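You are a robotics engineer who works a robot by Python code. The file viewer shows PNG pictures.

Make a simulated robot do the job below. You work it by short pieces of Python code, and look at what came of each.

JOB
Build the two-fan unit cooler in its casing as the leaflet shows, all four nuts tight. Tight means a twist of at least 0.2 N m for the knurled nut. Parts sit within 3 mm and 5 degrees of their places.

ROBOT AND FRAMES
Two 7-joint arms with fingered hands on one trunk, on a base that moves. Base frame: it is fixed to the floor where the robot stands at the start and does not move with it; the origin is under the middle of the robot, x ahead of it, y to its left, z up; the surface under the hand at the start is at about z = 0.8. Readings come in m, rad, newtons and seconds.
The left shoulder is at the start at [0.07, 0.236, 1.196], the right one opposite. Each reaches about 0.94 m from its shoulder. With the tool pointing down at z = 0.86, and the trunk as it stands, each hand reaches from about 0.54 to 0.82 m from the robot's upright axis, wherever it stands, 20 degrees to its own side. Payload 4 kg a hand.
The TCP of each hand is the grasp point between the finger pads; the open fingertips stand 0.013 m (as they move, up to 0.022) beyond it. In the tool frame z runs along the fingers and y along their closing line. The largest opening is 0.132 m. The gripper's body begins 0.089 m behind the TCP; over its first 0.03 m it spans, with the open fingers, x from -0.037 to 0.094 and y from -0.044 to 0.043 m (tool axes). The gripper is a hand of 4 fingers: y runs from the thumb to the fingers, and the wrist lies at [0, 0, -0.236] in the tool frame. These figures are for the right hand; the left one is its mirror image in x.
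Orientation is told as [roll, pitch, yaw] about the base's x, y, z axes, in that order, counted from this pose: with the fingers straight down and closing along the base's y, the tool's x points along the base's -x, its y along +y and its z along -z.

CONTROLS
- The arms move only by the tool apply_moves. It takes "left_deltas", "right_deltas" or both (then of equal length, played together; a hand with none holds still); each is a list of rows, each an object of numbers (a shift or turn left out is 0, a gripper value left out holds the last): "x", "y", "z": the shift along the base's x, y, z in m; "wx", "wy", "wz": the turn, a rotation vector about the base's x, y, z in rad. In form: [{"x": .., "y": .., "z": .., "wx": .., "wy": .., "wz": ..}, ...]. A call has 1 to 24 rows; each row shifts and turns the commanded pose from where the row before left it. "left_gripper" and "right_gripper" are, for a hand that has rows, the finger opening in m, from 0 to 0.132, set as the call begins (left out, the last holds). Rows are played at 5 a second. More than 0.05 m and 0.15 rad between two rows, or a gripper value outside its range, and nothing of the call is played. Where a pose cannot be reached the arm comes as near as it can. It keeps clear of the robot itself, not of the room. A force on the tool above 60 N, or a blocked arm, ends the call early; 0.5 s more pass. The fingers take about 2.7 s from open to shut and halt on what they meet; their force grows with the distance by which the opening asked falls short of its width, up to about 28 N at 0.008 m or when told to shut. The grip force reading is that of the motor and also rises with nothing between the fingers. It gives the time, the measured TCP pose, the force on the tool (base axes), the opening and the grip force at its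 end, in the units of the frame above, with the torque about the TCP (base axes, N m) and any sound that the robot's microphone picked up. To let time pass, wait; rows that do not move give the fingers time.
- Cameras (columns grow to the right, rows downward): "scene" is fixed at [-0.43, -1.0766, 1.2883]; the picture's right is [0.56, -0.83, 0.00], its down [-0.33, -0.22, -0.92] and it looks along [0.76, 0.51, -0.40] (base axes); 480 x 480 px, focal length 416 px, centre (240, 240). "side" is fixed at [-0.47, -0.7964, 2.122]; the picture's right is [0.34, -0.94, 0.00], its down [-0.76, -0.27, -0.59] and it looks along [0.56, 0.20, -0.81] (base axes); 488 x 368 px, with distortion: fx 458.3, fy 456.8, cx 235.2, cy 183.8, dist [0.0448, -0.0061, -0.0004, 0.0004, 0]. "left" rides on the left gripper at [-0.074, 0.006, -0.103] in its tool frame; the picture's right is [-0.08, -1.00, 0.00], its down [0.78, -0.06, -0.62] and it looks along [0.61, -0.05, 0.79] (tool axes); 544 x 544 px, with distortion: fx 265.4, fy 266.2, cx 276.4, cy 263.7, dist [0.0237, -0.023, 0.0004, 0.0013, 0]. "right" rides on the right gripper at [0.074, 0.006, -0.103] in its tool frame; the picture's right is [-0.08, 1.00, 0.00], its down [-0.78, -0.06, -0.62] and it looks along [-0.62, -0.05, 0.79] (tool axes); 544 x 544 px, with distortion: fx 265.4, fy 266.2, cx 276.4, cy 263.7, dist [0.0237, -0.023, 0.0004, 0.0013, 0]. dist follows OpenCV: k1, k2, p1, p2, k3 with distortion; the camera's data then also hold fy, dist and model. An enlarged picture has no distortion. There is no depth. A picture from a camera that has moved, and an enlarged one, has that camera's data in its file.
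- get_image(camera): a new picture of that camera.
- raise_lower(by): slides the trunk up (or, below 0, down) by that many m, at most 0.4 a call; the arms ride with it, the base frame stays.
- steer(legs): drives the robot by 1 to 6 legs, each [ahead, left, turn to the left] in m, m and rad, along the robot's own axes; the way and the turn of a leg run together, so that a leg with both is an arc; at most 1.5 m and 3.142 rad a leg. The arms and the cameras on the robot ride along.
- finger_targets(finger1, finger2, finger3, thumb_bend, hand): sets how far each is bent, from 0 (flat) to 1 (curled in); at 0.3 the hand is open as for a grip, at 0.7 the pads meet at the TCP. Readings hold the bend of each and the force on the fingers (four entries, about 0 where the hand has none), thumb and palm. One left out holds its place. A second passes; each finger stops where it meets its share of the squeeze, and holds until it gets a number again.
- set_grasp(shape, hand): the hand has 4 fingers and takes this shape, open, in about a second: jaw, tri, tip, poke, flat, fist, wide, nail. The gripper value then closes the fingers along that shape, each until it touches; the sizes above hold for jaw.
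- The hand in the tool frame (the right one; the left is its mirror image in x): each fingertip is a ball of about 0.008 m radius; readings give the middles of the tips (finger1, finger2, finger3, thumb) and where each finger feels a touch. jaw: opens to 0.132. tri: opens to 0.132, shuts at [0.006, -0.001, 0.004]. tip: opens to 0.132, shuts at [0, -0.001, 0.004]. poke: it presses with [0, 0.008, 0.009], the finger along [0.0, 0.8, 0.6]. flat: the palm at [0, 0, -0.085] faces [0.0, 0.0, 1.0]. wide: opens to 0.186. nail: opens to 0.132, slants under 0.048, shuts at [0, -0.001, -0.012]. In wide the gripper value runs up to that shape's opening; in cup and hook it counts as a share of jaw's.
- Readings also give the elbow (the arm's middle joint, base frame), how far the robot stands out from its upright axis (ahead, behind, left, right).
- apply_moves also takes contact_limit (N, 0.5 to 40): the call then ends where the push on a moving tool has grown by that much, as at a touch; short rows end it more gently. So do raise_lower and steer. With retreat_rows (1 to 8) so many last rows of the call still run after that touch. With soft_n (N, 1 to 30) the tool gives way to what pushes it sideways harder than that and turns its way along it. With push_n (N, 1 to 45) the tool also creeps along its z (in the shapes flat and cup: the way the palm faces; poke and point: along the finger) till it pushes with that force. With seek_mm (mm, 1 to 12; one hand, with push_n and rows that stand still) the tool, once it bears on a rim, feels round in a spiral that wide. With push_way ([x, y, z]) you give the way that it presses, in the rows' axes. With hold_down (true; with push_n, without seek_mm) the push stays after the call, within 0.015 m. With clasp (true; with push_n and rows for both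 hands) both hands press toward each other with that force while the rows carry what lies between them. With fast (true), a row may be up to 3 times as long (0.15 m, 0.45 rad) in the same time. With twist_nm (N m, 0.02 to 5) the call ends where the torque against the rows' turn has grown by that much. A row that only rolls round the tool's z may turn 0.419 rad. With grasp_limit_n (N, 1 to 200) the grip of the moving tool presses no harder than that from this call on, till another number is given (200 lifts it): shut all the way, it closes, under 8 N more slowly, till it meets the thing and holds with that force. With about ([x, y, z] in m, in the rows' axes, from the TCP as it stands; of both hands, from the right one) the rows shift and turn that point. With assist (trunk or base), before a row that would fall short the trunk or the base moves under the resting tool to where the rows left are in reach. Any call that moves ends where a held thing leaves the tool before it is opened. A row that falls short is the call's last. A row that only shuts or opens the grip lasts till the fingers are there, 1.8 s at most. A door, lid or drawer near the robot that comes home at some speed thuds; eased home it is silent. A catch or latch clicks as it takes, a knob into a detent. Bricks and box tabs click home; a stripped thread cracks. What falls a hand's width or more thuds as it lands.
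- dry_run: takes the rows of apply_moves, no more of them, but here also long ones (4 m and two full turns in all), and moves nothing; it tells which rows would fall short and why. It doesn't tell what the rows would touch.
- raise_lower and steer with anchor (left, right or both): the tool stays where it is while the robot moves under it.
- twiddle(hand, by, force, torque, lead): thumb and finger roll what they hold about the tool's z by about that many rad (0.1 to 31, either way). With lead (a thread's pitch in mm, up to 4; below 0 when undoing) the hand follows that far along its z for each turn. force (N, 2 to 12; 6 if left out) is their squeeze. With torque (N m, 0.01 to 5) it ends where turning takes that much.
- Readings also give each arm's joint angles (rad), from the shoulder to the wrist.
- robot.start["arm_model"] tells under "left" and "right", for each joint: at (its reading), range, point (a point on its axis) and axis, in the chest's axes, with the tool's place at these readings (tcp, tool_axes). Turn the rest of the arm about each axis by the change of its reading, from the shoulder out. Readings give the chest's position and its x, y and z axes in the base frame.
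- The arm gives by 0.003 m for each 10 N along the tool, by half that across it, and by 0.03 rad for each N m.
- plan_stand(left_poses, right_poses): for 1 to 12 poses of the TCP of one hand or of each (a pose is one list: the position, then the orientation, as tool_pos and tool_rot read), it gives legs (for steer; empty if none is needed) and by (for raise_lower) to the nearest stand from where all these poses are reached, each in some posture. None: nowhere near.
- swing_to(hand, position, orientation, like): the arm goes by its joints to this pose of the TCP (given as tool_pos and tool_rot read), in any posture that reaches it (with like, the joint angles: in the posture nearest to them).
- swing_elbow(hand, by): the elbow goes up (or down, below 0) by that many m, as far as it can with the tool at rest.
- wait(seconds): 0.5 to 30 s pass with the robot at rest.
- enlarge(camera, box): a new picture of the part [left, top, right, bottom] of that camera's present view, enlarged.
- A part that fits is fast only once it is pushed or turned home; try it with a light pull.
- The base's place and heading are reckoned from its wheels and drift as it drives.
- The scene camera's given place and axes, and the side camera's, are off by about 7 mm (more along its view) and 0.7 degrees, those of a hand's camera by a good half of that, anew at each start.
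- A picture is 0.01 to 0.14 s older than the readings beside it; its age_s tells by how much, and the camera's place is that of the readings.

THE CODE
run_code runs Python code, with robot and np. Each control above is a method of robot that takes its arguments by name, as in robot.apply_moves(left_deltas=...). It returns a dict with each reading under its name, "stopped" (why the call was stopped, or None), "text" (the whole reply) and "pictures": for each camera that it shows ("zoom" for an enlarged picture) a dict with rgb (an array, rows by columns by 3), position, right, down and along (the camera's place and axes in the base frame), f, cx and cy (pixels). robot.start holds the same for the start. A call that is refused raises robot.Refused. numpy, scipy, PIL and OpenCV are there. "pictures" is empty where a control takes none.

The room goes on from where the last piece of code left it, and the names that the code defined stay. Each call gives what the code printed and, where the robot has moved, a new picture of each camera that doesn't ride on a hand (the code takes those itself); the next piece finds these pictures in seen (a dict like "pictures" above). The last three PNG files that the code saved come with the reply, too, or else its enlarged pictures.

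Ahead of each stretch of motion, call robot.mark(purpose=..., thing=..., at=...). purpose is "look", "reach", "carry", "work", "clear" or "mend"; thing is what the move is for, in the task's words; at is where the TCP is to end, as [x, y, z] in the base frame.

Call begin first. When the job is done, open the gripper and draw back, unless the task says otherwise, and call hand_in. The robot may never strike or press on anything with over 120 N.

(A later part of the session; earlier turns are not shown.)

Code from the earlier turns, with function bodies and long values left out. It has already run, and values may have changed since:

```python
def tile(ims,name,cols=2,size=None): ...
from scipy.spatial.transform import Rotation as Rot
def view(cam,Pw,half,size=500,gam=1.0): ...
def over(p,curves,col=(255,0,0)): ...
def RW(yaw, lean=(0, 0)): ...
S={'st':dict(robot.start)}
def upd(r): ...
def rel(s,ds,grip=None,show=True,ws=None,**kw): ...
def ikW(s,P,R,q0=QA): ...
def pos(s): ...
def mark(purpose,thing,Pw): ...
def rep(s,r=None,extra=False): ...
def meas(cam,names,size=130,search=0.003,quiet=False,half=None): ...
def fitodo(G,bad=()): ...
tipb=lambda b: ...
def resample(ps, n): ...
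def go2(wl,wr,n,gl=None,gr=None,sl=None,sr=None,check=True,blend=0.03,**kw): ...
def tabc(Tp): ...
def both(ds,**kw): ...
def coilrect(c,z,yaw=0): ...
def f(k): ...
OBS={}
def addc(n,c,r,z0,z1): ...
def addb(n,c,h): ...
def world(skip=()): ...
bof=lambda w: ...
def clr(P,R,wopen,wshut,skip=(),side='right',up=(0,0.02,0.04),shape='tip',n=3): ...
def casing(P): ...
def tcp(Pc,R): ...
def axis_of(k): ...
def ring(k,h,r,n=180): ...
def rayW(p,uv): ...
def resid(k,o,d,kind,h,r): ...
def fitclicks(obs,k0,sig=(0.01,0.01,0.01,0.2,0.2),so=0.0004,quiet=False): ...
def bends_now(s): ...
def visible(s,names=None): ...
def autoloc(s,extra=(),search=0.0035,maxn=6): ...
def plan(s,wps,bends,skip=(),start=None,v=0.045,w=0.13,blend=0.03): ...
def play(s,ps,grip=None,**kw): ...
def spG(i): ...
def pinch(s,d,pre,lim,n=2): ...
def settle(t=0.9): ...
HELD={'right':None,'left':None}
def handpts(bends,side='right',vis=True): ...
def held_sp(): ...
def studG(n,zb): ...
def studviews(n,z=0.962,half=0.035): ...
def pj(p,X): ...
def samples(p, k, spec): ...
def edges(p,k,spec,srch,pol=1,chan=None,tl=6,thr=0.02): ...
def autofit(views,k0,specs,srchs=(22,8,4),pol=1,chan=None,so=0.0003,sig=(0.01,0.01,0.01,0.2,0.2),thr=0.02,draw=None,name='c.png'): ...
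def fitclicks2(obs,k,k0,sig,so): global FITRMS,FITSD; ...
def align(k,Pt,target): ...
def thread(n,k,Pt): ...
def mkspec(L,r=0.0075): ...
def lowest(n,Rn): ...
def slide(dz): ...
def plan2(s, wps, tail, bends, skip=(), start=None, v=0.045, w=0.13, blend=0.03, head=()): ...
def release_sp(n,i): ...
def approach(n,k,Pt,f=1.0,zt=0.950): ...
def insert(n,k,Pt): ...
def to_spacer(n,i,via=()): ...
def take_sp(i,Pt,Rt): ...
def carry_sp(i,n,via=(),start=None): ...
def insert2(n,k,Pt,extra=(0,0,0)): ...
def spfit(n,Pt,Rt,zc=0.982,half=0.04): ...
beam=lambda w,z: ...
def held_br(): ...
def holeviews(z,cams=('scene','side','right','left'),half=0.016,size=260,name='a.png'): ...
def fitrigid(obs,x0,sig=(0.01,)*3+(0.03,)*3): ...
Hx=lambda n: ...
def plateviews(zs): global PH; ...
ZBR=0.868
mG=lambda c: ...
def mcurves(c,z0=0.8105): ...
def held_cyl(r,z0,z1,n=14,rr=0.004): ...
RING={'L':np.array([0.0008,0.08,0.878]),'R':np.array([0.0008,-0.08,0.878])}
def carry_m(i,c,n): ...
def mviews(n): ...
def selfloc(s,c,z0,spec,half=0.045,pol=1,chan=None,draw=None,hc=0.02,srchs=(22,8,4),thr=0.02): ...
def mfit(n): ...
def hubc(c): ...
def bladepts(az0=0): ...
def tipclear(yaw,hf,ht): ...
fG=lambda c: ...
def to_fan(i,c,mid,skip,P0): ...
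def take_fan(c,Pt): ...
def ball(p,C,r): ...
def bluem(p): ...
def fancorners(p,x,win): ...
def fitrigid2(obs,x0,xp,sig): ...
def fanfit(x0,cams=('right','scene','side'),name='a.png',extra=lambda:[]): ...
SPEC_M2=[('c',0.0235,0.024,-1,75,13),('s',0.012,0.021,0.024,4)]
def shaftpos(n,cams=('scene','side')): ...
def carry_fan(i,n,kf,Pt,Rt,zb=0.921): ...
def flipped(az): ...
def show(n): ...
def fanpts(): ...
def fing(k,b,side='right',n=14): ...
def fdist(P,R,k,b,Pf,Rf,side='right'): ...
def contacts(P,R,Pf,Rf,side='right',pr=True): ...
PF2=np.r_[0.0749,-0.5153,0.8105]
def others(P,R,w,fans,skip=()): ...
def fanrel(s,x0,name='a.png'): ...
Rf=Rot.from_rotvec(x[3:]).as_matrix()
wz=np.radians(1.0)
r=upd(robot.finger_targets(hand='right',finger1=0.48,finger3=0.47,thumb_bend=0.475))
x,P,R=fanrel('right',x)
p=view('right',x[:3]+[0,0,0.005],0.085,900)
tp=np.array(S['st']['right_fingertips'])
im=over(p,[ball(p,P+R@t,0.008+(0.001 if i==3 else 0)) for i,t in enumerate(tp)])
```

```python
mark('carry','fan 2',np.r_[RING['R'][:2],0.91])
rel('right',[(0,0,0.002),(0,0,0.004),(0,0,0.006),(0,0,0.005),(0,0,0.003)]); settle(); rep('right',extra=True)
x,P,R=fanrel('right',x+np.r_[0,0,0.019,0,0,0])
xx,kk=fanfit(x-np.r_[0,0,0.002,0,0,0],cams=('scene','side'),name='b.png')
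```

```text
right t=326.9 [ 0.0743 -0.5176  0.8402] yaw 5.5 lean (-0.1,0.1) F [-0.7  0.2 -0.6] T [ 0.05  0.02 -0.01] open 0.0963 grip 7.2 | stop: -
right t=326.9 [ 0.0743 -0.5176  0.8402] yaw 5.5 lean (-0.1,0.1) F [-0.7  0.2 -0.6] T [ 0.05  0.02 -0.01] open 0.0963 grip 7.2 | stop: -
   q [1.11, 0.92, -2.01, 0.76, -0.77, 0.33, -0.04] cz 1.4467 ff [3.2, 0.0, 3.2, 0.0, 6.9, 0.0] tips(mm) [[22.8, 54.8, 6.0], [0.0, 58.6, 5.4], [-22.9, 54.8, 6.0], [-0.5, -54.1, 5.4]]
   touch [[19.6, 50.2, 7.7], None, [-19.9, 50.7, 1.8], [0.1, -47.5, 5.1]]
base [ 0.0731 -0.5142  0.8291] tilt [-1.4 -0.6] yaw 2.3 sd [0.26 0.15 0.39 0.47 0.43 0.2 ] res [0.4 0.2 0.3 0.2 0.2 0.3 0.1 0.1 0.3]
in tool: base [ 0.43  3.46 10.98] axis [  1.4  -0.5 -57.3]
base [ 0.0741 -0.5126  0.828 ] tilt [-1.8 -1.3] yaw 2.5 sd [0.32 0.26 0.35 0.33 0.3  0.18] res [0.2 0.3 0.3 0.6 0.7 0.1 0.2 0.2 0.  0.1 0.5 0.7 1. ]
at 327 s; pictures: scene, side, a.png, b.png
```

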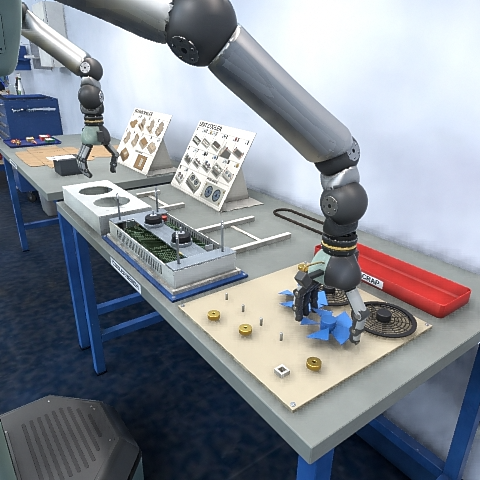

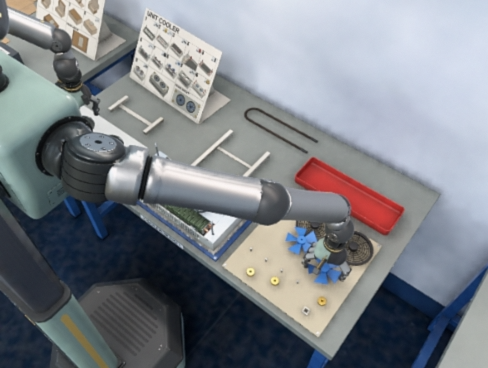

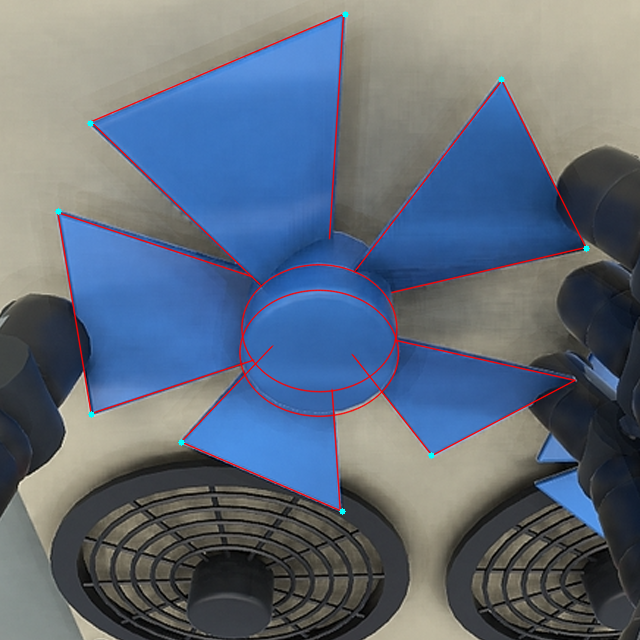

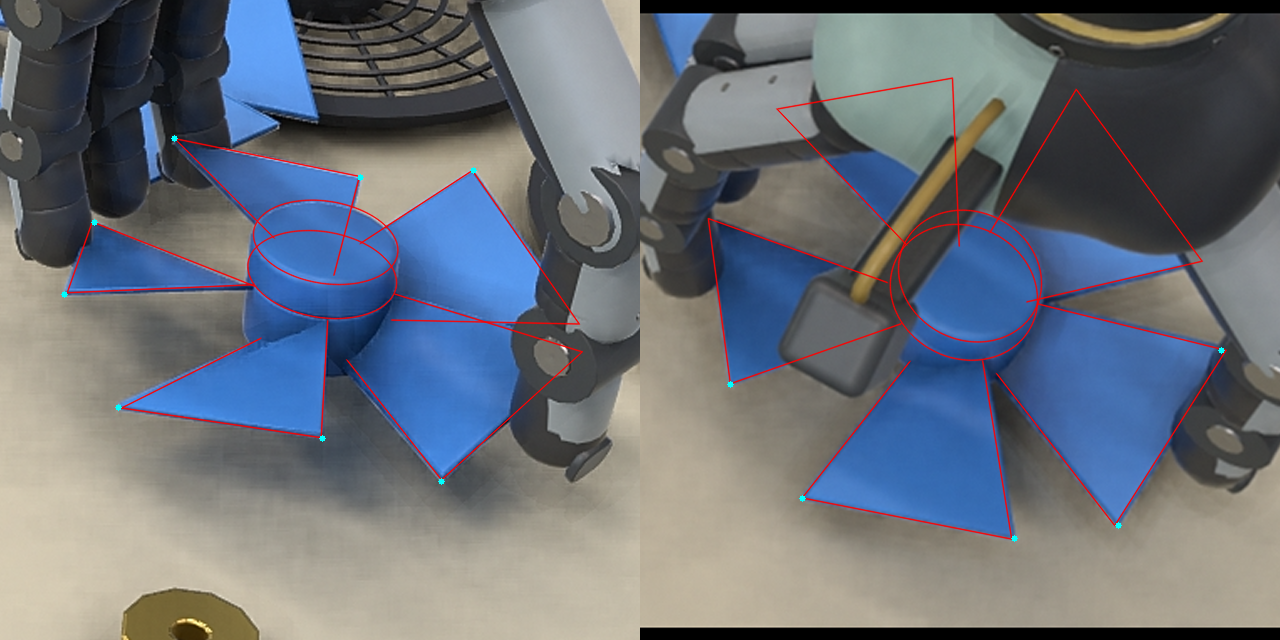

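```python
upd(robot.wait(seconds=2.0)); rep('right',extra=True)
x,P,R=fanrel('right',x)
Rf=Rot.from_rotvec(x[3:]).as_matrix()
bt=R.T@(x[:3]-P)+[0,0,0.002]; at=R.T@Rf[:,2]
def levelR(yaw,at):
    R0=RW(yaw); a=R0@at; return Rot.from_rotvec([a[1],-a[0],0]).as_matrix()@R0
for yaw in (5,20,35,50):
    Rn=levelR(yaw,at); Pn=np.r_[RING['R'][:2],0.8975]-Rn@bt
    q,e,mg,_=ikW('right',Pn,Rn,q0=[1.6,1.1,-2.1,1.8,-1.0,0,0]); print(yaw,np.round(q,2),e)
```

```text
right t=328.9 [ 0.0739 -0.5174  0.8415] yaw 5.4 lean (-0.1,0.1) F [-0.7 -1.2 -0.7] T [-0.01 -0.    0.  ] open 0.0963 grip 6.8 | stop: -
   q [1.11, 0.92, -2.0, 0.76, -0.77, 0.33, -0.04] cz 1.4465 ff [3.2, 0.0, 3.4, 0.0, 6.9, 0.2] tips(mm) [[22.8, 54.8, 6.0], [0.0, 58.6, 5.4], [-22.9, 54.8, 6.0], [-0.5, -54.1, 5.4]]
   meanF [-0.1  0.1 -0.2]   touch [[20.2, 49.9, 7.2], None, [-20.4, 51.4, 1.6], [0.4, -46.8, 4.8]]
base [ 0.0734 -0.5141  0.8296] tilt [-1.4 -0.5] yaw 2.3 sd [0.27 0.15 0.4  0.47 0.43 0.2 ] res [0.1 0.4 0.2 0.2 0.2 0.4 0.2 0.1 0.4]
in tool: base [ 0.43  3.54 10.98] axis [  1.5  -0.5 -57.3]
5 [ 1.21  0.65 -1.85  1.82 -1.17 -0.37  1.06] 3.193914419205867e-16
20 [ 1.22  0.64 -1.85  1.81 -1.17 -0.37  0.8 ] 2.9424634301788005e-16
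35 [ 1.22  0.64 -1.86  1.81 -1.18 -0.38  0.55] 5.804136527629497e-16
50 [ 1.22  0.63 -1.86  1.82 -1.18 -0.39  0.29] 3.9252260412479545e-16
at 329 s; pictures: scene, side, a.png
```

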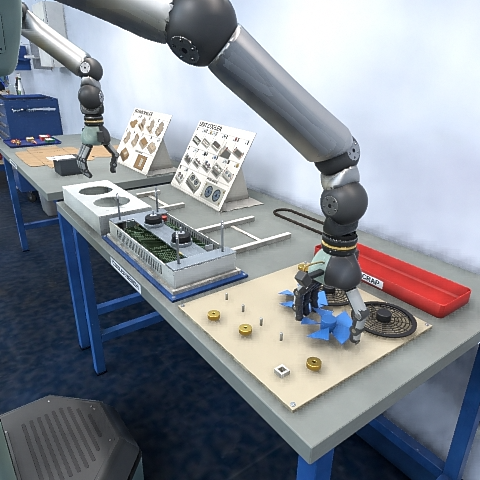

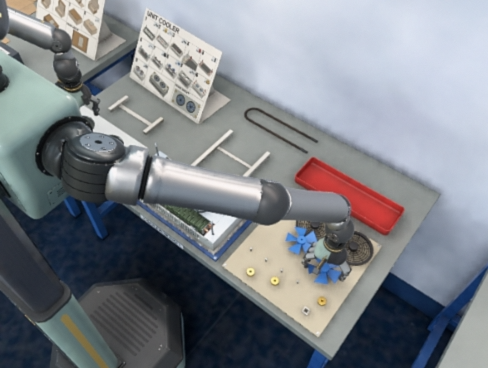

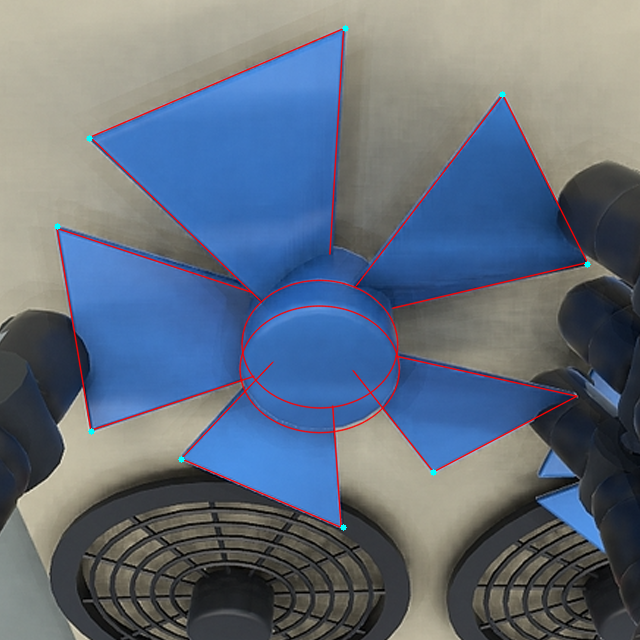

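```python
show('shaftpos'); print(SPEC_M2); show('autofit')
ims=[]
for n in 'RL':
    for cam in ('scene','side'):
        p=view(cam,np.r_[RING[n][:2],0.898],0.03,480); km=np.r_[RING[n][:2],ZBR,0,0]
        ims.append(over(p,[ring(km,0.0235,0.024),ring(km,0.044,0.0025),ring(km,0.0295,0.009)]))
tile(ims,'a.png',4); print(RING)
```

```text
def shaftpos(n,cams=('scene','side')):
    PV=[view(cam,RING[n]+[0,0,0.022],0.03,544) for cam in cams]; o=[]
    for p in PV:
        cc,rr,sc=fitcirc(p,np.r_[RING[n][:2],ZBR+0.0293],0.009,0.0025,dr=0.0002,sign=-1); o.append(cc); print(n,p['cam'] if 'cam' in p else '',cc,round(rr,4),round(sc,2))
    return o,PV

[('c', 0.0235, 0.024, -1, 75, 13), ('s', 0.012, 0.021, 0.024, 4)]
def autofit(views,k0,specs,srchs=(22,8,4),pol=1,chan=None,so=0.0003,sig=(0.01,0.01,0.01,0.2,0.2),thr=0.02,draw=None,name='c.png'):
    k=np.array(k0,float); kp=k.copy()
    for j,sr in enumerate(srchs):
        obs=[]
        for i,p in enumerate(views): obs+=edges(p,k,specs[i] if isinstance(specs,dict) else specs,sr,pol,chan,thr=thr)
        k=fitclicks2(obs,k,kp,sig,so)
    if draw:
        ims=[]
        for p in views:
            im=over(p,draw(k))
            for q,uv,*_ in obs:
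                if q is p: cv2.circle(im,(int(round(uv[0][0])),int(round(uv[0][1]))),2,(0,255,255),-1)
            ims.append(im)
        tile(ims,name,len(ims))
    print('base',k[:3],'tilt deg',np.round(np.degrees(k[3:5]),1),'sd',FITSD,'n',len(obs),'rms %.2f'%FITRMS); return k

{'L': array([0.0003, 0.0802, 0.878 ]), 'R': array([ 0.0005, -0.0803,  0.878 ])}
at 329 s; pictures: a.png
```

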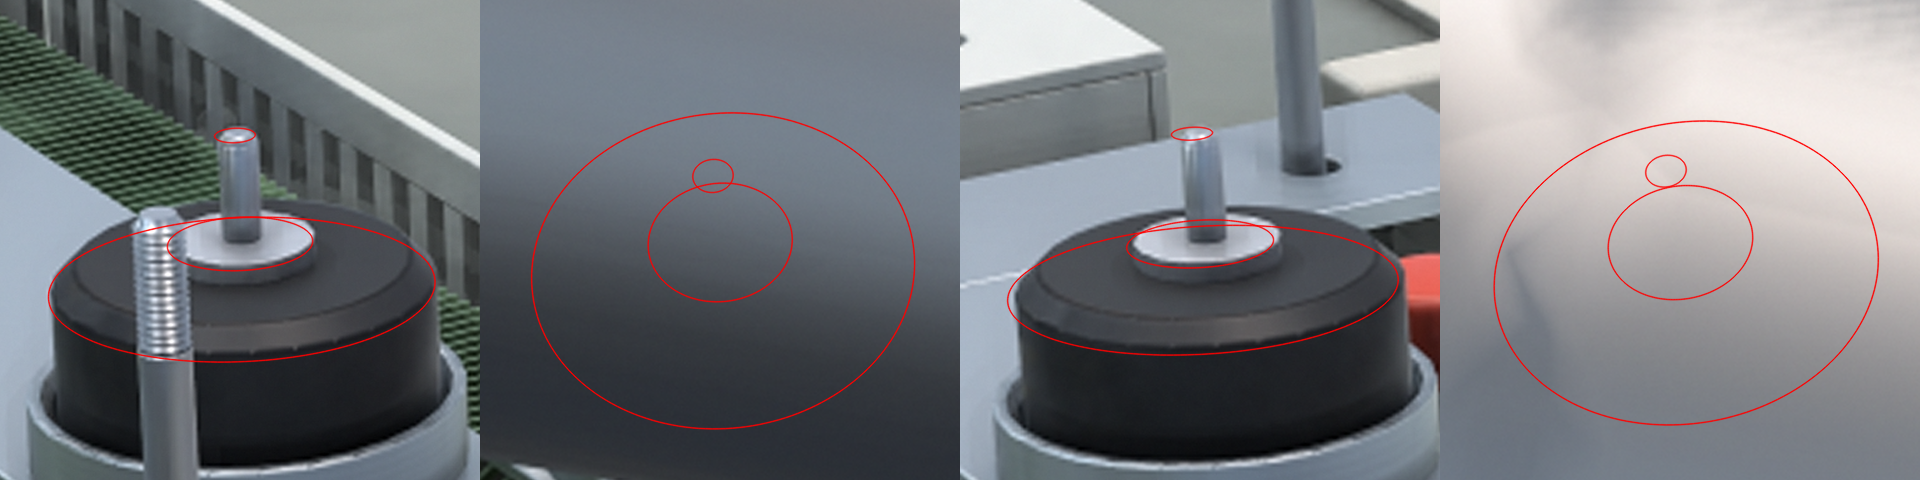

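```python
RING['R'][:2]=[0.0008,-0.0805]; RING['L'][:2]=[0.0013,0.0798]
Rn=levelR(5.4,at); zb=0.924
Hh=np.r_[RING['R'][:2],zb]-Rn@bt; tl=[0.012,0.009,0.006,0.003,0.001]; top=Hh+[0,0,sum(tl)]
HELD['right']=held_cyl(0.054,0.0,0.013,n=24); HELD['right']=(HELD['right'][0]+[0,0.004,0],HELD['right'][1]); OBS.pop('fan2',None)
Pt=pos('right')
wps=[(np.r_[Pt[:2]+[-0.005,0.01],0.90],None),(np.array([0.015,-0.28,0.982]),Rn),(np.array([0.002,-0.10,0.984]),Rn),(top,Rn)]
ps,c_,ok=plan2('right',wps,tl,[0.42,0.39,0.42,0.42],skip=('board','mRs'),head=[0.008],blend=0.025,v=0.04)
print(Hh,len(ps))
if ok and c_>0.004 and len(ps)<=25:
    play('right',ps); settle(); rep('right',extra=True)
    x,P,R=fanrel('right',np.r_[RING['R'][:2],zb+0.002,0,0,0.04])
    xx,kk=fanfit(x-np.r_[0,0,0.002,0,0,0],cams=('scene','side'),name='b.png')
```

```text
20 rows; clearance (0.0041, 'fan1') [ 0.074 -0.517  0.844] every row is in reach
[ 0.0019 -0.0838  0.937 ] 21
right t=333.5 [ 0.0011 -0.0837  0.9378] yaw 5.5 lean (1.4,0.5) F [-0.1  0.2  0.4] T [-0.01  0.02  0.  ] open 0.0965 grip 7.0 | stop: -
right t=333.5 [ 0.0011 -0.0837  0.9378] yaw 5.5 lean (1.4,0.5) F [-0.1  0.2  0.4] T [-0.01  0.02  0.  ] open 0.0965 grip 7.0 | stop: -
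   q [1.33, 0.65, -1.92, 1.9, -1.17, -0.32, 1.13] cz 1.448 ff [3.2, 0.0, 3.3, 0.0, 6.8, 0.0] tips(mm) [[22.8, 54.8, 6.0], [0.0, 58.6, 5.4], [-22.9, 54.8, 6.0], [-0.5, -54.1, 5.4]]
   touch [[20.0, 49.5, 7.9], None, [-19.4, 50.6, 2.3], [-0.1, -45.2, 5.7]]
base [-0.     -0.0793  0.9268] tilt [-0.9 -0.1] yaw 2.4 sd [0.26 0.15 0.37 0.43 0.43 0.19] res [0.4 0.4 0.5 0.1 0.2 0.3 0.3 0.2 0.1 0.2]
in tool: base [ 0.54  3.8  10.86] axis [  2.3  -0.3 -57.2]
base [ 0.0011 -0.0777  0.9248] tilt [-1.1 -1.3] yaw 2.6 sd [0.37 0.42 0.4  0.29 0.46 0.21] res [0.5 0.1 0.1 0.5 0.5 0.4 0.2 0.3 0.1 0.9]
at 334 s; pictures: scene, side, a.png, b.png
```

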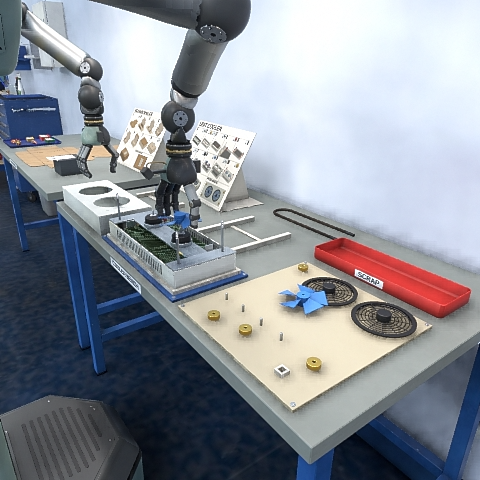

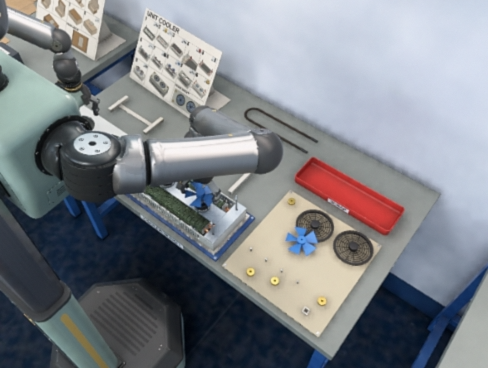

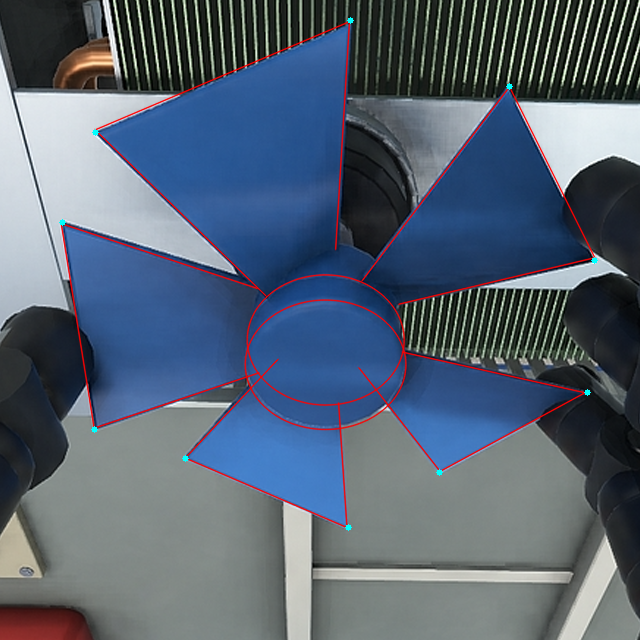

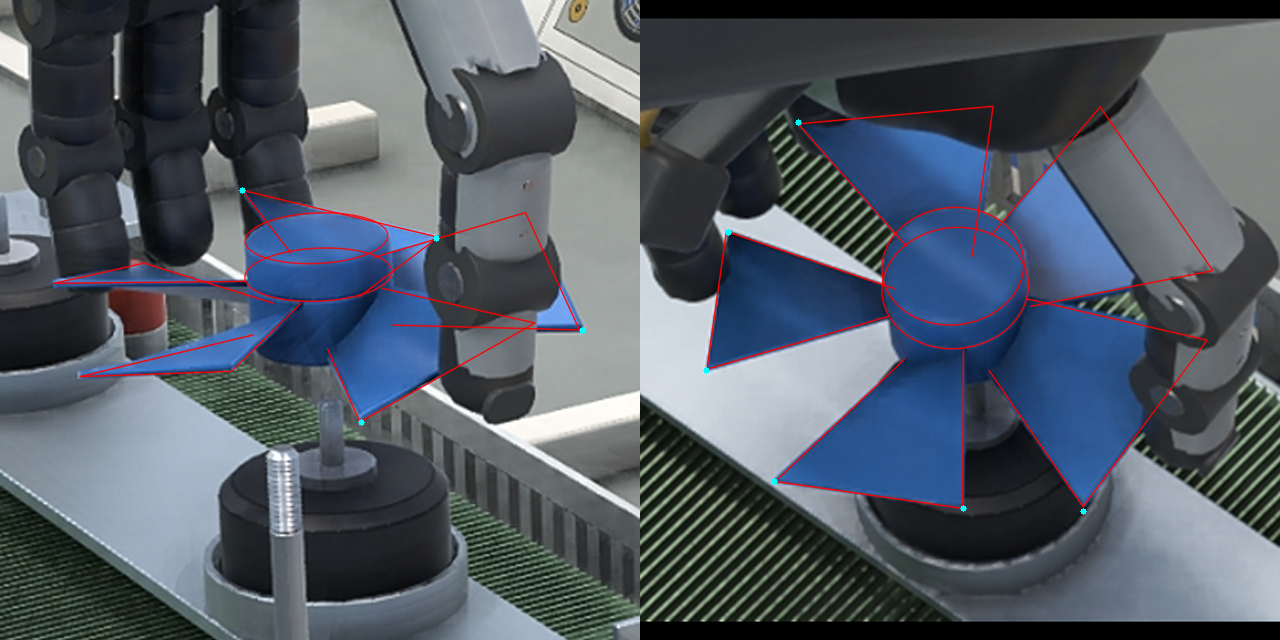

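```python
def fsviews(n,k,name='a.png',cams=('scene','side'),zc=0.918,half=0.034,size=900):
    PV=[view(cam,np.r_[RING[n][:2],zc],half,size,0.75) for cam in cams]; km=np.r_[RING[n][:2],ZBR,0,0]
    tile([over(p,[ring(k,0,0.015),ring(k,0.0145,0.015),ring(k,0.0225,0.0145),ring(km,0.0435,0.0025),ring(km,0.0295,0.0025),ring(km,0.0295,0.009),ring(km,0.01,0.0277)]) for p in PV],name,len(PV)); return PV
PV=fsviews('R',kk); tile([p['rgb'] for p in PV],'b.png',2)
```

```text
at 334 s; pictures: a.png, b.png
```

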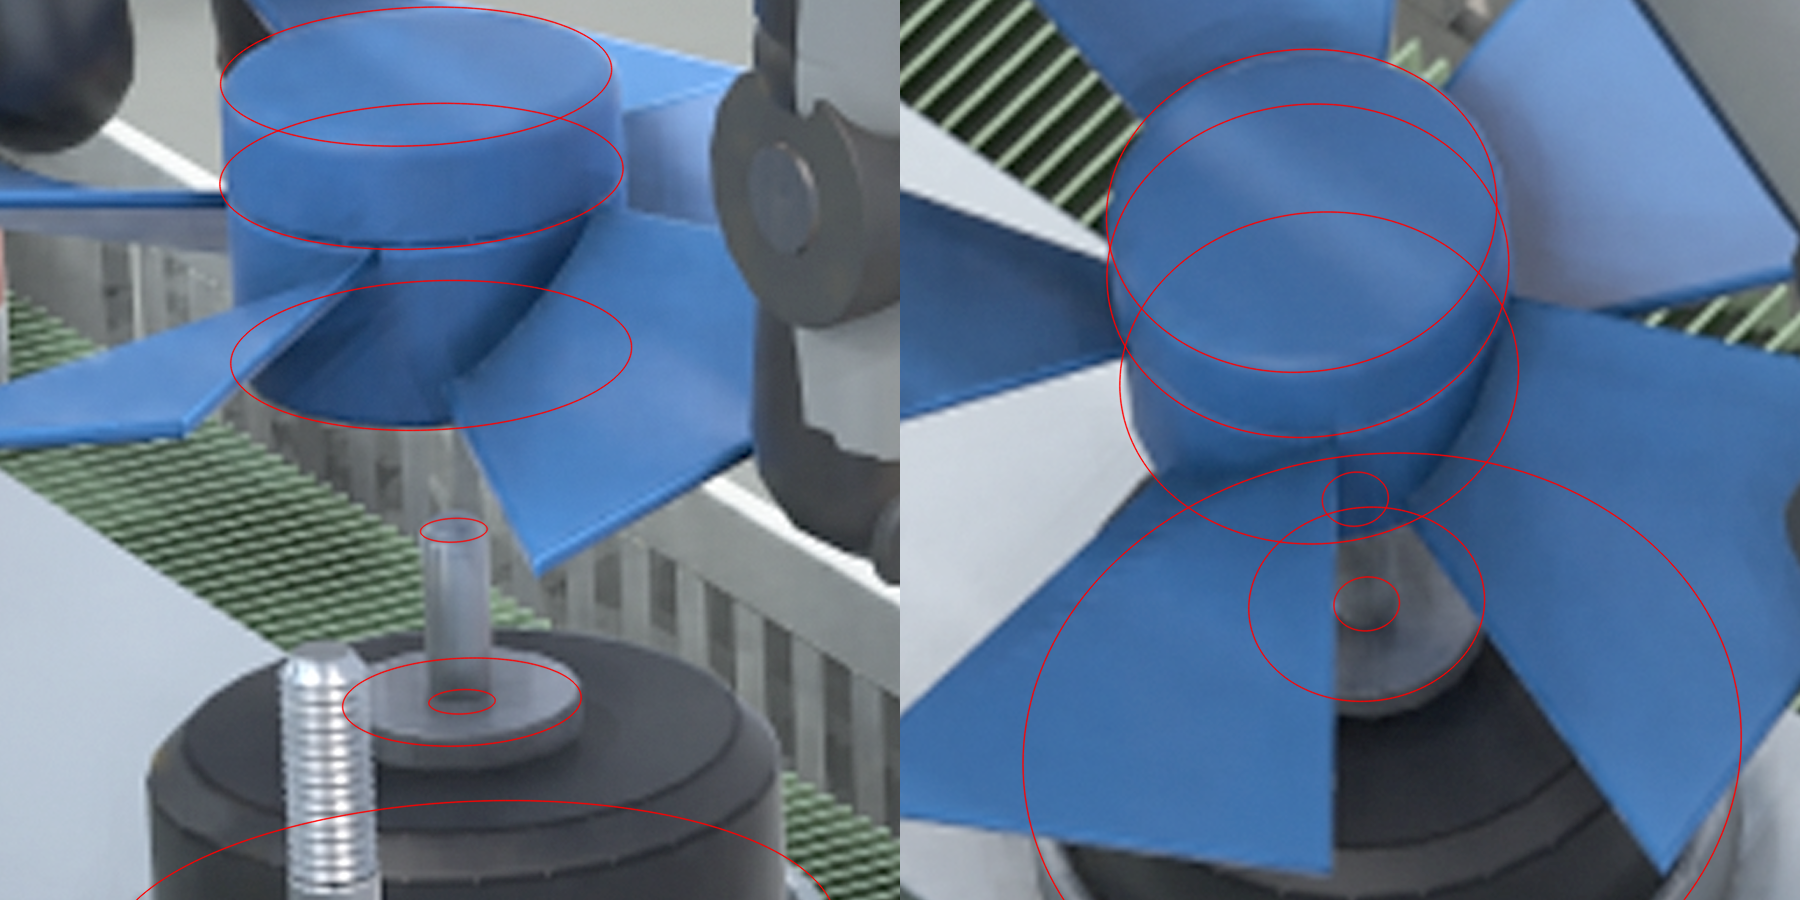

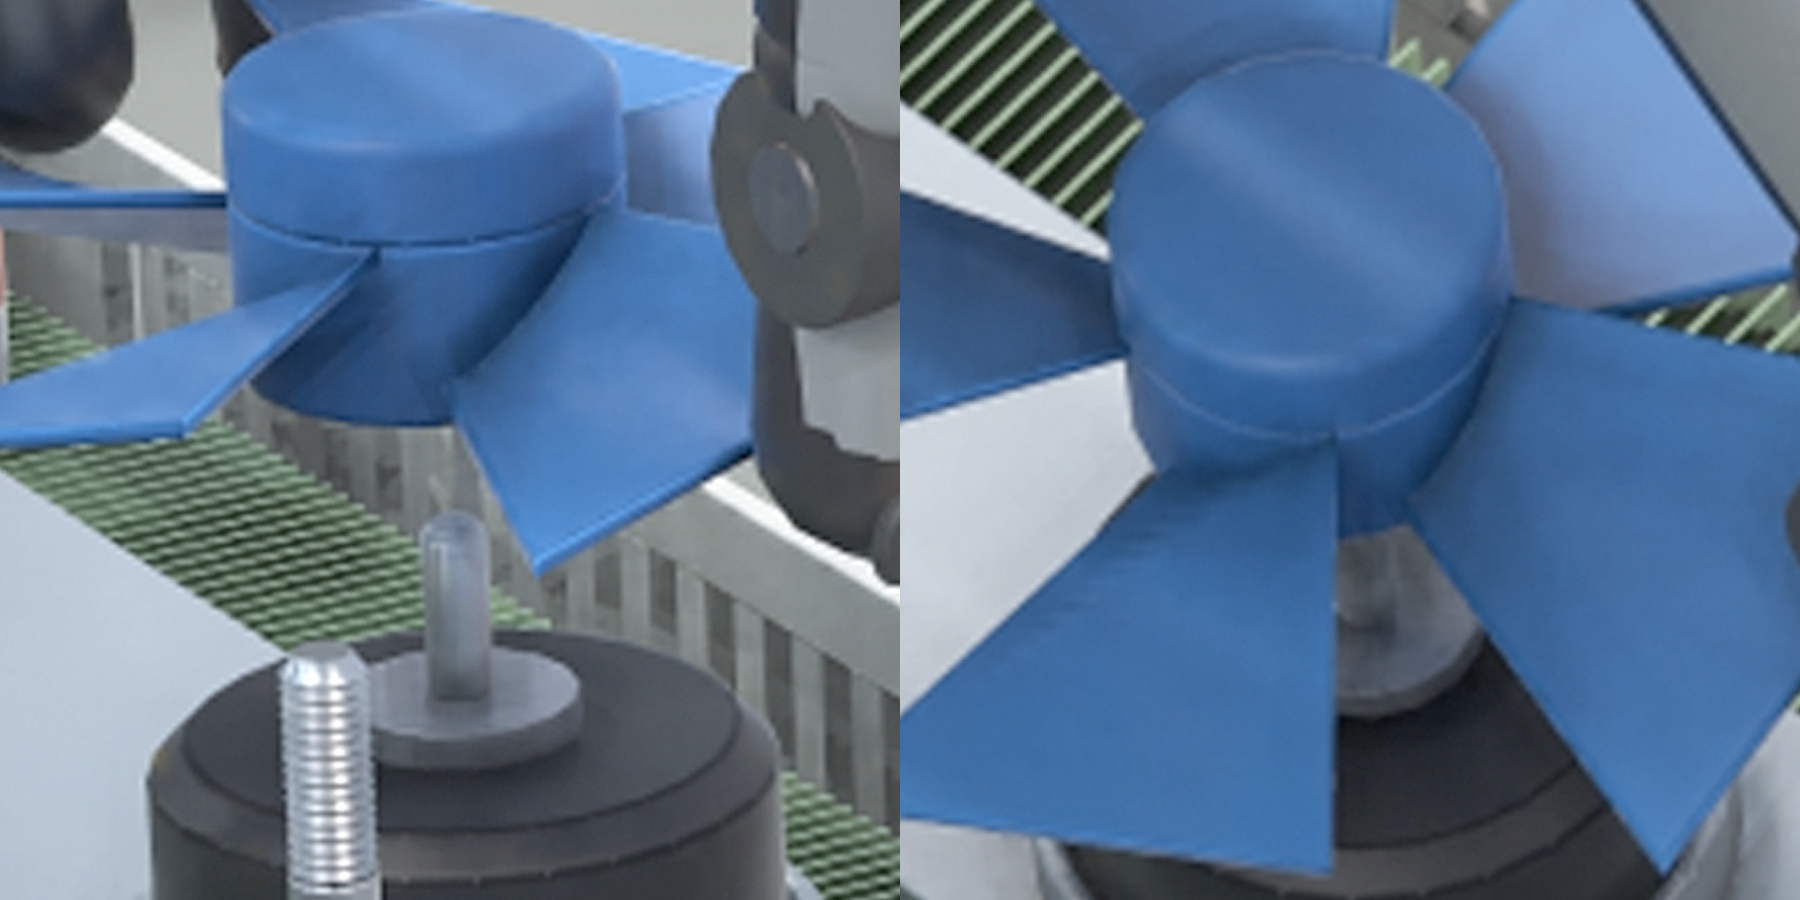

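```python
kf=np.r_[0.0013,-0.0779,0.9251,np.radians(-1.0),np.radians(-0.7)]
d,w=align(kf,pos('right'),np.r_[RING['R'][:2],0.916]); print(d,np.degrees(w))
rel('right',[d*0.45,d*0.3,d*0.17,d*0.08],ws=[w*0.45,w*0.3,w*0.17,w*0.08]); settle()
x,P,R=fanrel('right',np.r_[RING['R'][:2],0.918,0,0,0.04],name='c.png')
xx,kk=fanfit(x-np.r_[0,0,0.002,0,0,0],cams=('scene','side'),name='b.png')
PV=fsviews('R',kk)
```

```text
[-0.0003 -0.0024 -0.009 ] [-0.6998  0.9998  0.    ]
right t=334.6 [ 0.0025 -0.0866  0.9291] yaw 5.5 lean (2.3,1.0) F [ 0.  -0.1 -0.5] T [-0.01 -0.   -0.02] open 0.0965 grip 7.1 | stop: -
base [ 0.0002 -0.0827  0.9164] tilt [-0.1  0.7] yaw 2.3 sd [0.26 0.15 0.39 0.46 0.45 0.2 ] res [0.5 0.5 0.7 0.3 0.2 0.3 0.4 0.3 0.  0.1]
in tool: base [ 0.42  3.78 11.15] axis [  2.5   0.  -57.2]
base [ 0.0007 -0.0808  0.916 ] tilt [-0.4 -0.8] yaw 2.4 sd [0.36 0.41 0.42 0.3  0.46 0.21] res [0.6 0.2 0.2 0.6 0.6 0.3 0.1 0.8 0.3 0.2]
at 335 s; pictures: scene, side, c.png, b.png, a.png
```

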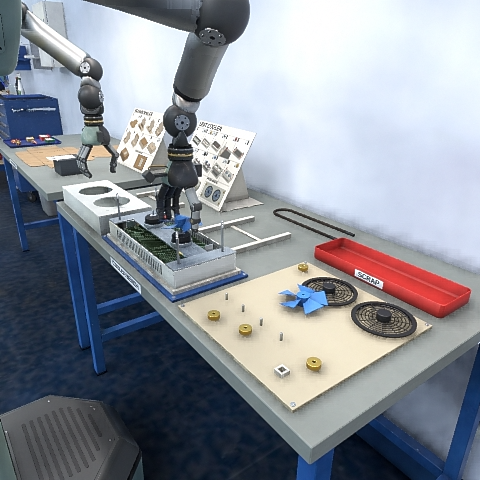

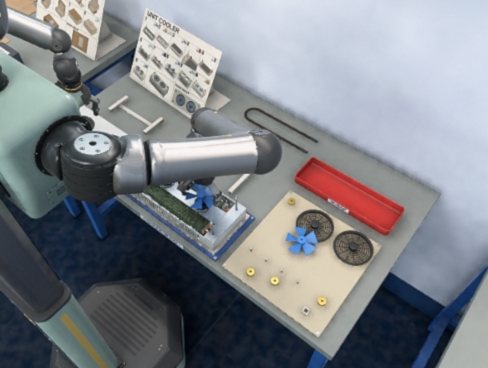

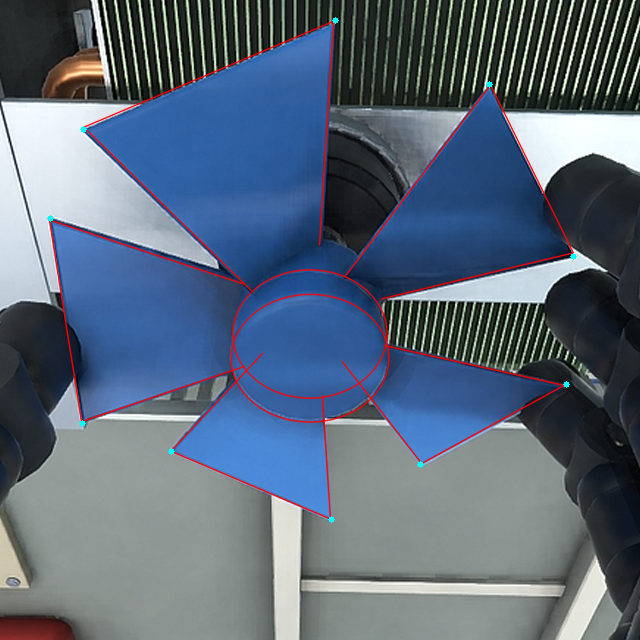

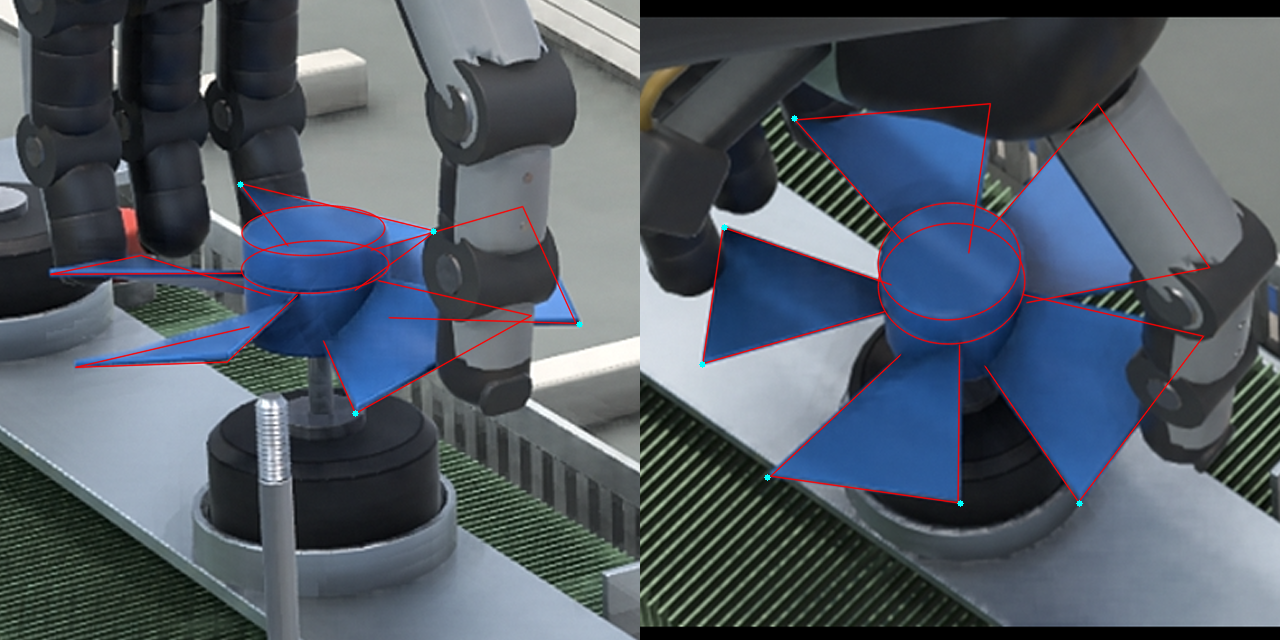

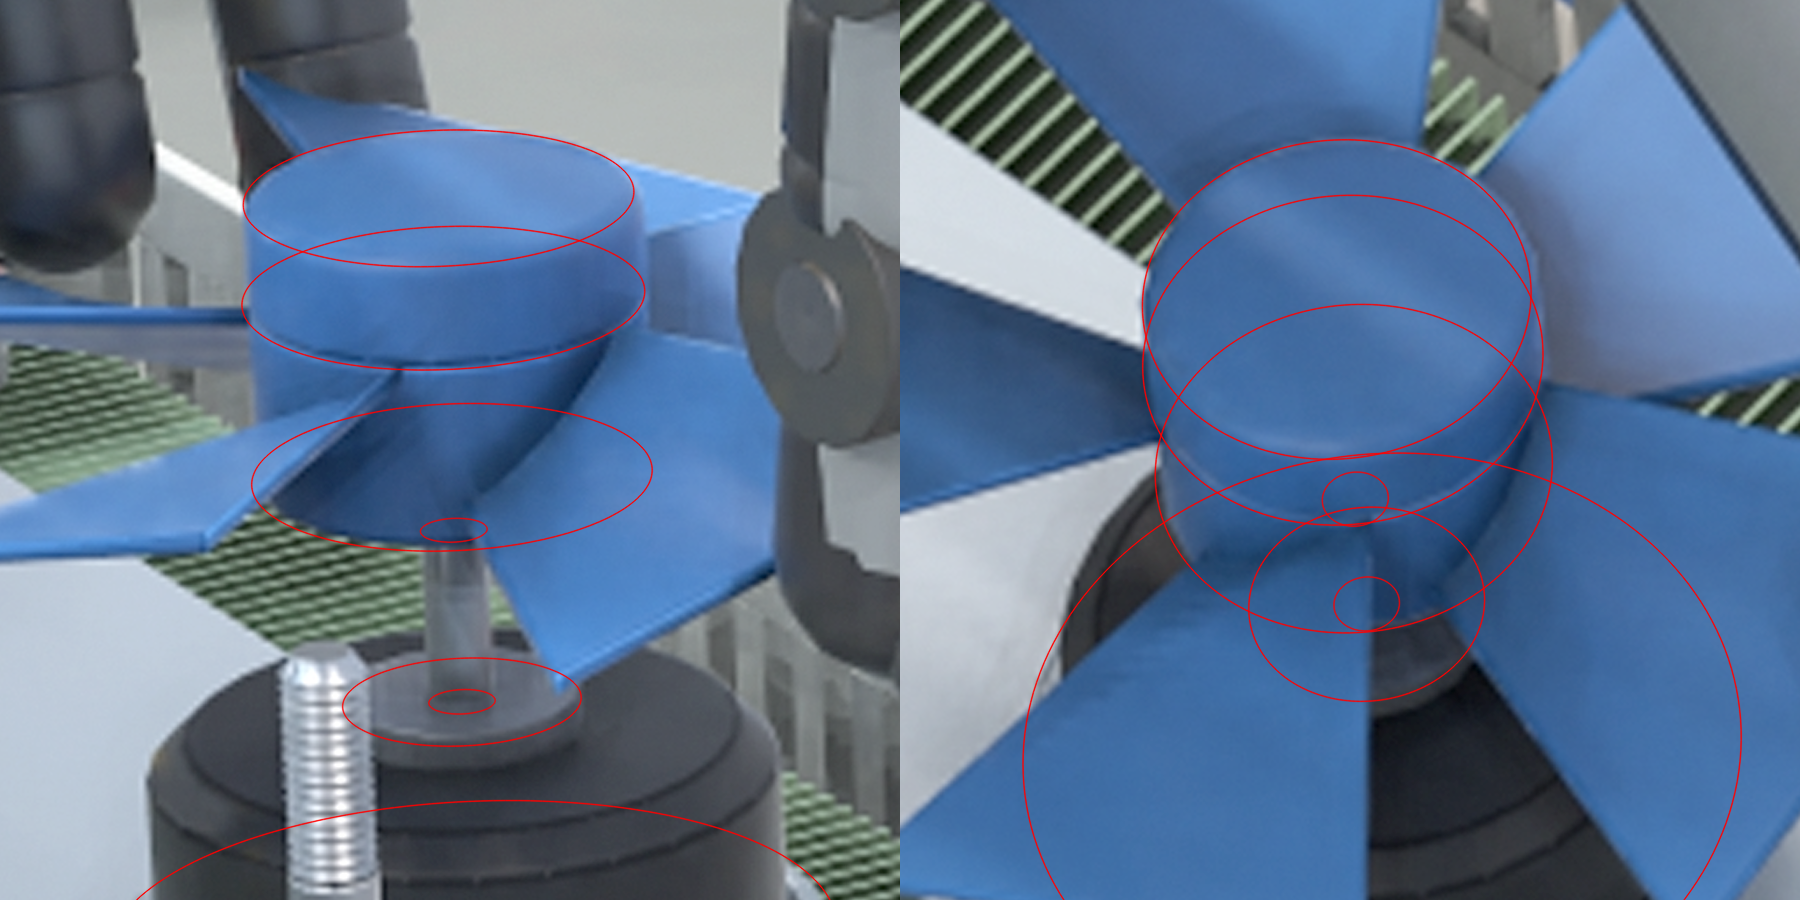

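```python
rel('right',[(0,0.0002,-0.0015)]+[(0,0,-0.0015)]*4+[(0,0,-0.002)]*4+[(0,0,-0.0012)]*4,contact_limit=3); settle(); rep('right',extra=True)
x,P,R=fanrel('right',np.r_[RING['R'][:2],pos('right')[2]-0.012,0,0,0.04],name='c.png')
xx,kk=fanfit(x-np.r_[0,0,0.001,0,0,0],cams=('scene','side'),name='b.png')
PV=fsviews('R',kk,zc=0.905)
```

```text
right t=337.6 [ 0.0025 -0.0857  0.9119] yaw 5.5 lean (2.3,1.0) F [-1.4 -0.2  0.5] T [0.03 0.07 0.03] open 0.0965 grip 6.4 | stop: stopped in row 12 (right hand): the force on the tool changed by as much as was asked; the commanded pose now 
right t=337.6 [ 0.0025 -0.0857  0.9119] yaw 5.5 lean (2.3,1.0) F [-1.4 -0.2  0.5] T [0.03 0.07 0.03] open 0.0965 grip 6.4 | stop: stopped in row 12 (right hand): the force on the tool changed by as much as was asked; the commanded pose now 
   q [1.29, 0.63, -1.94, 1.83, -1.13, -0.32, 1.08] cz 1.448 ff [4.3, 0.0, 3.2, 0.1, 6.4, 0.0] tips(mm) [[22.8, 54.8, 6.0], [0.0, 58.6, 5.4], [-22.9, 54.8, 6.0], [-0.5, -54.1, 5.4]]
   touch [[19.5, 49.9, 7.2], None, [-19.9, 51.1, 1.3], [-0.3, -45.9, 5.3]]
base [ 0.0005 -0.0829  0.9013] tilt [-0.3  0.4] yaw 2.2 sd [0.26 0.16 0.39 0.45 0.46 0.22] res [0.4 0.4 0.4 0.4 0.4 0.3 0.3 0.2 0.1 0.1]
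in tool: base [ 0.57  4.14 10.75] axis [  2.6  -0.2 -57.2]
base [ 0.0012 -0.0809  0.8996] tilt [-0.7 -1.2] yaw 2.4 sd [0.35 0.39 0.41 0.3  0.48 0.21] res [1.3 0.2 0.2 0.5 0.3 0.2 0.3 1.1 0.4 0.1]
at 338 s; pictures: scene, side, c.png, b.png, a.png
```

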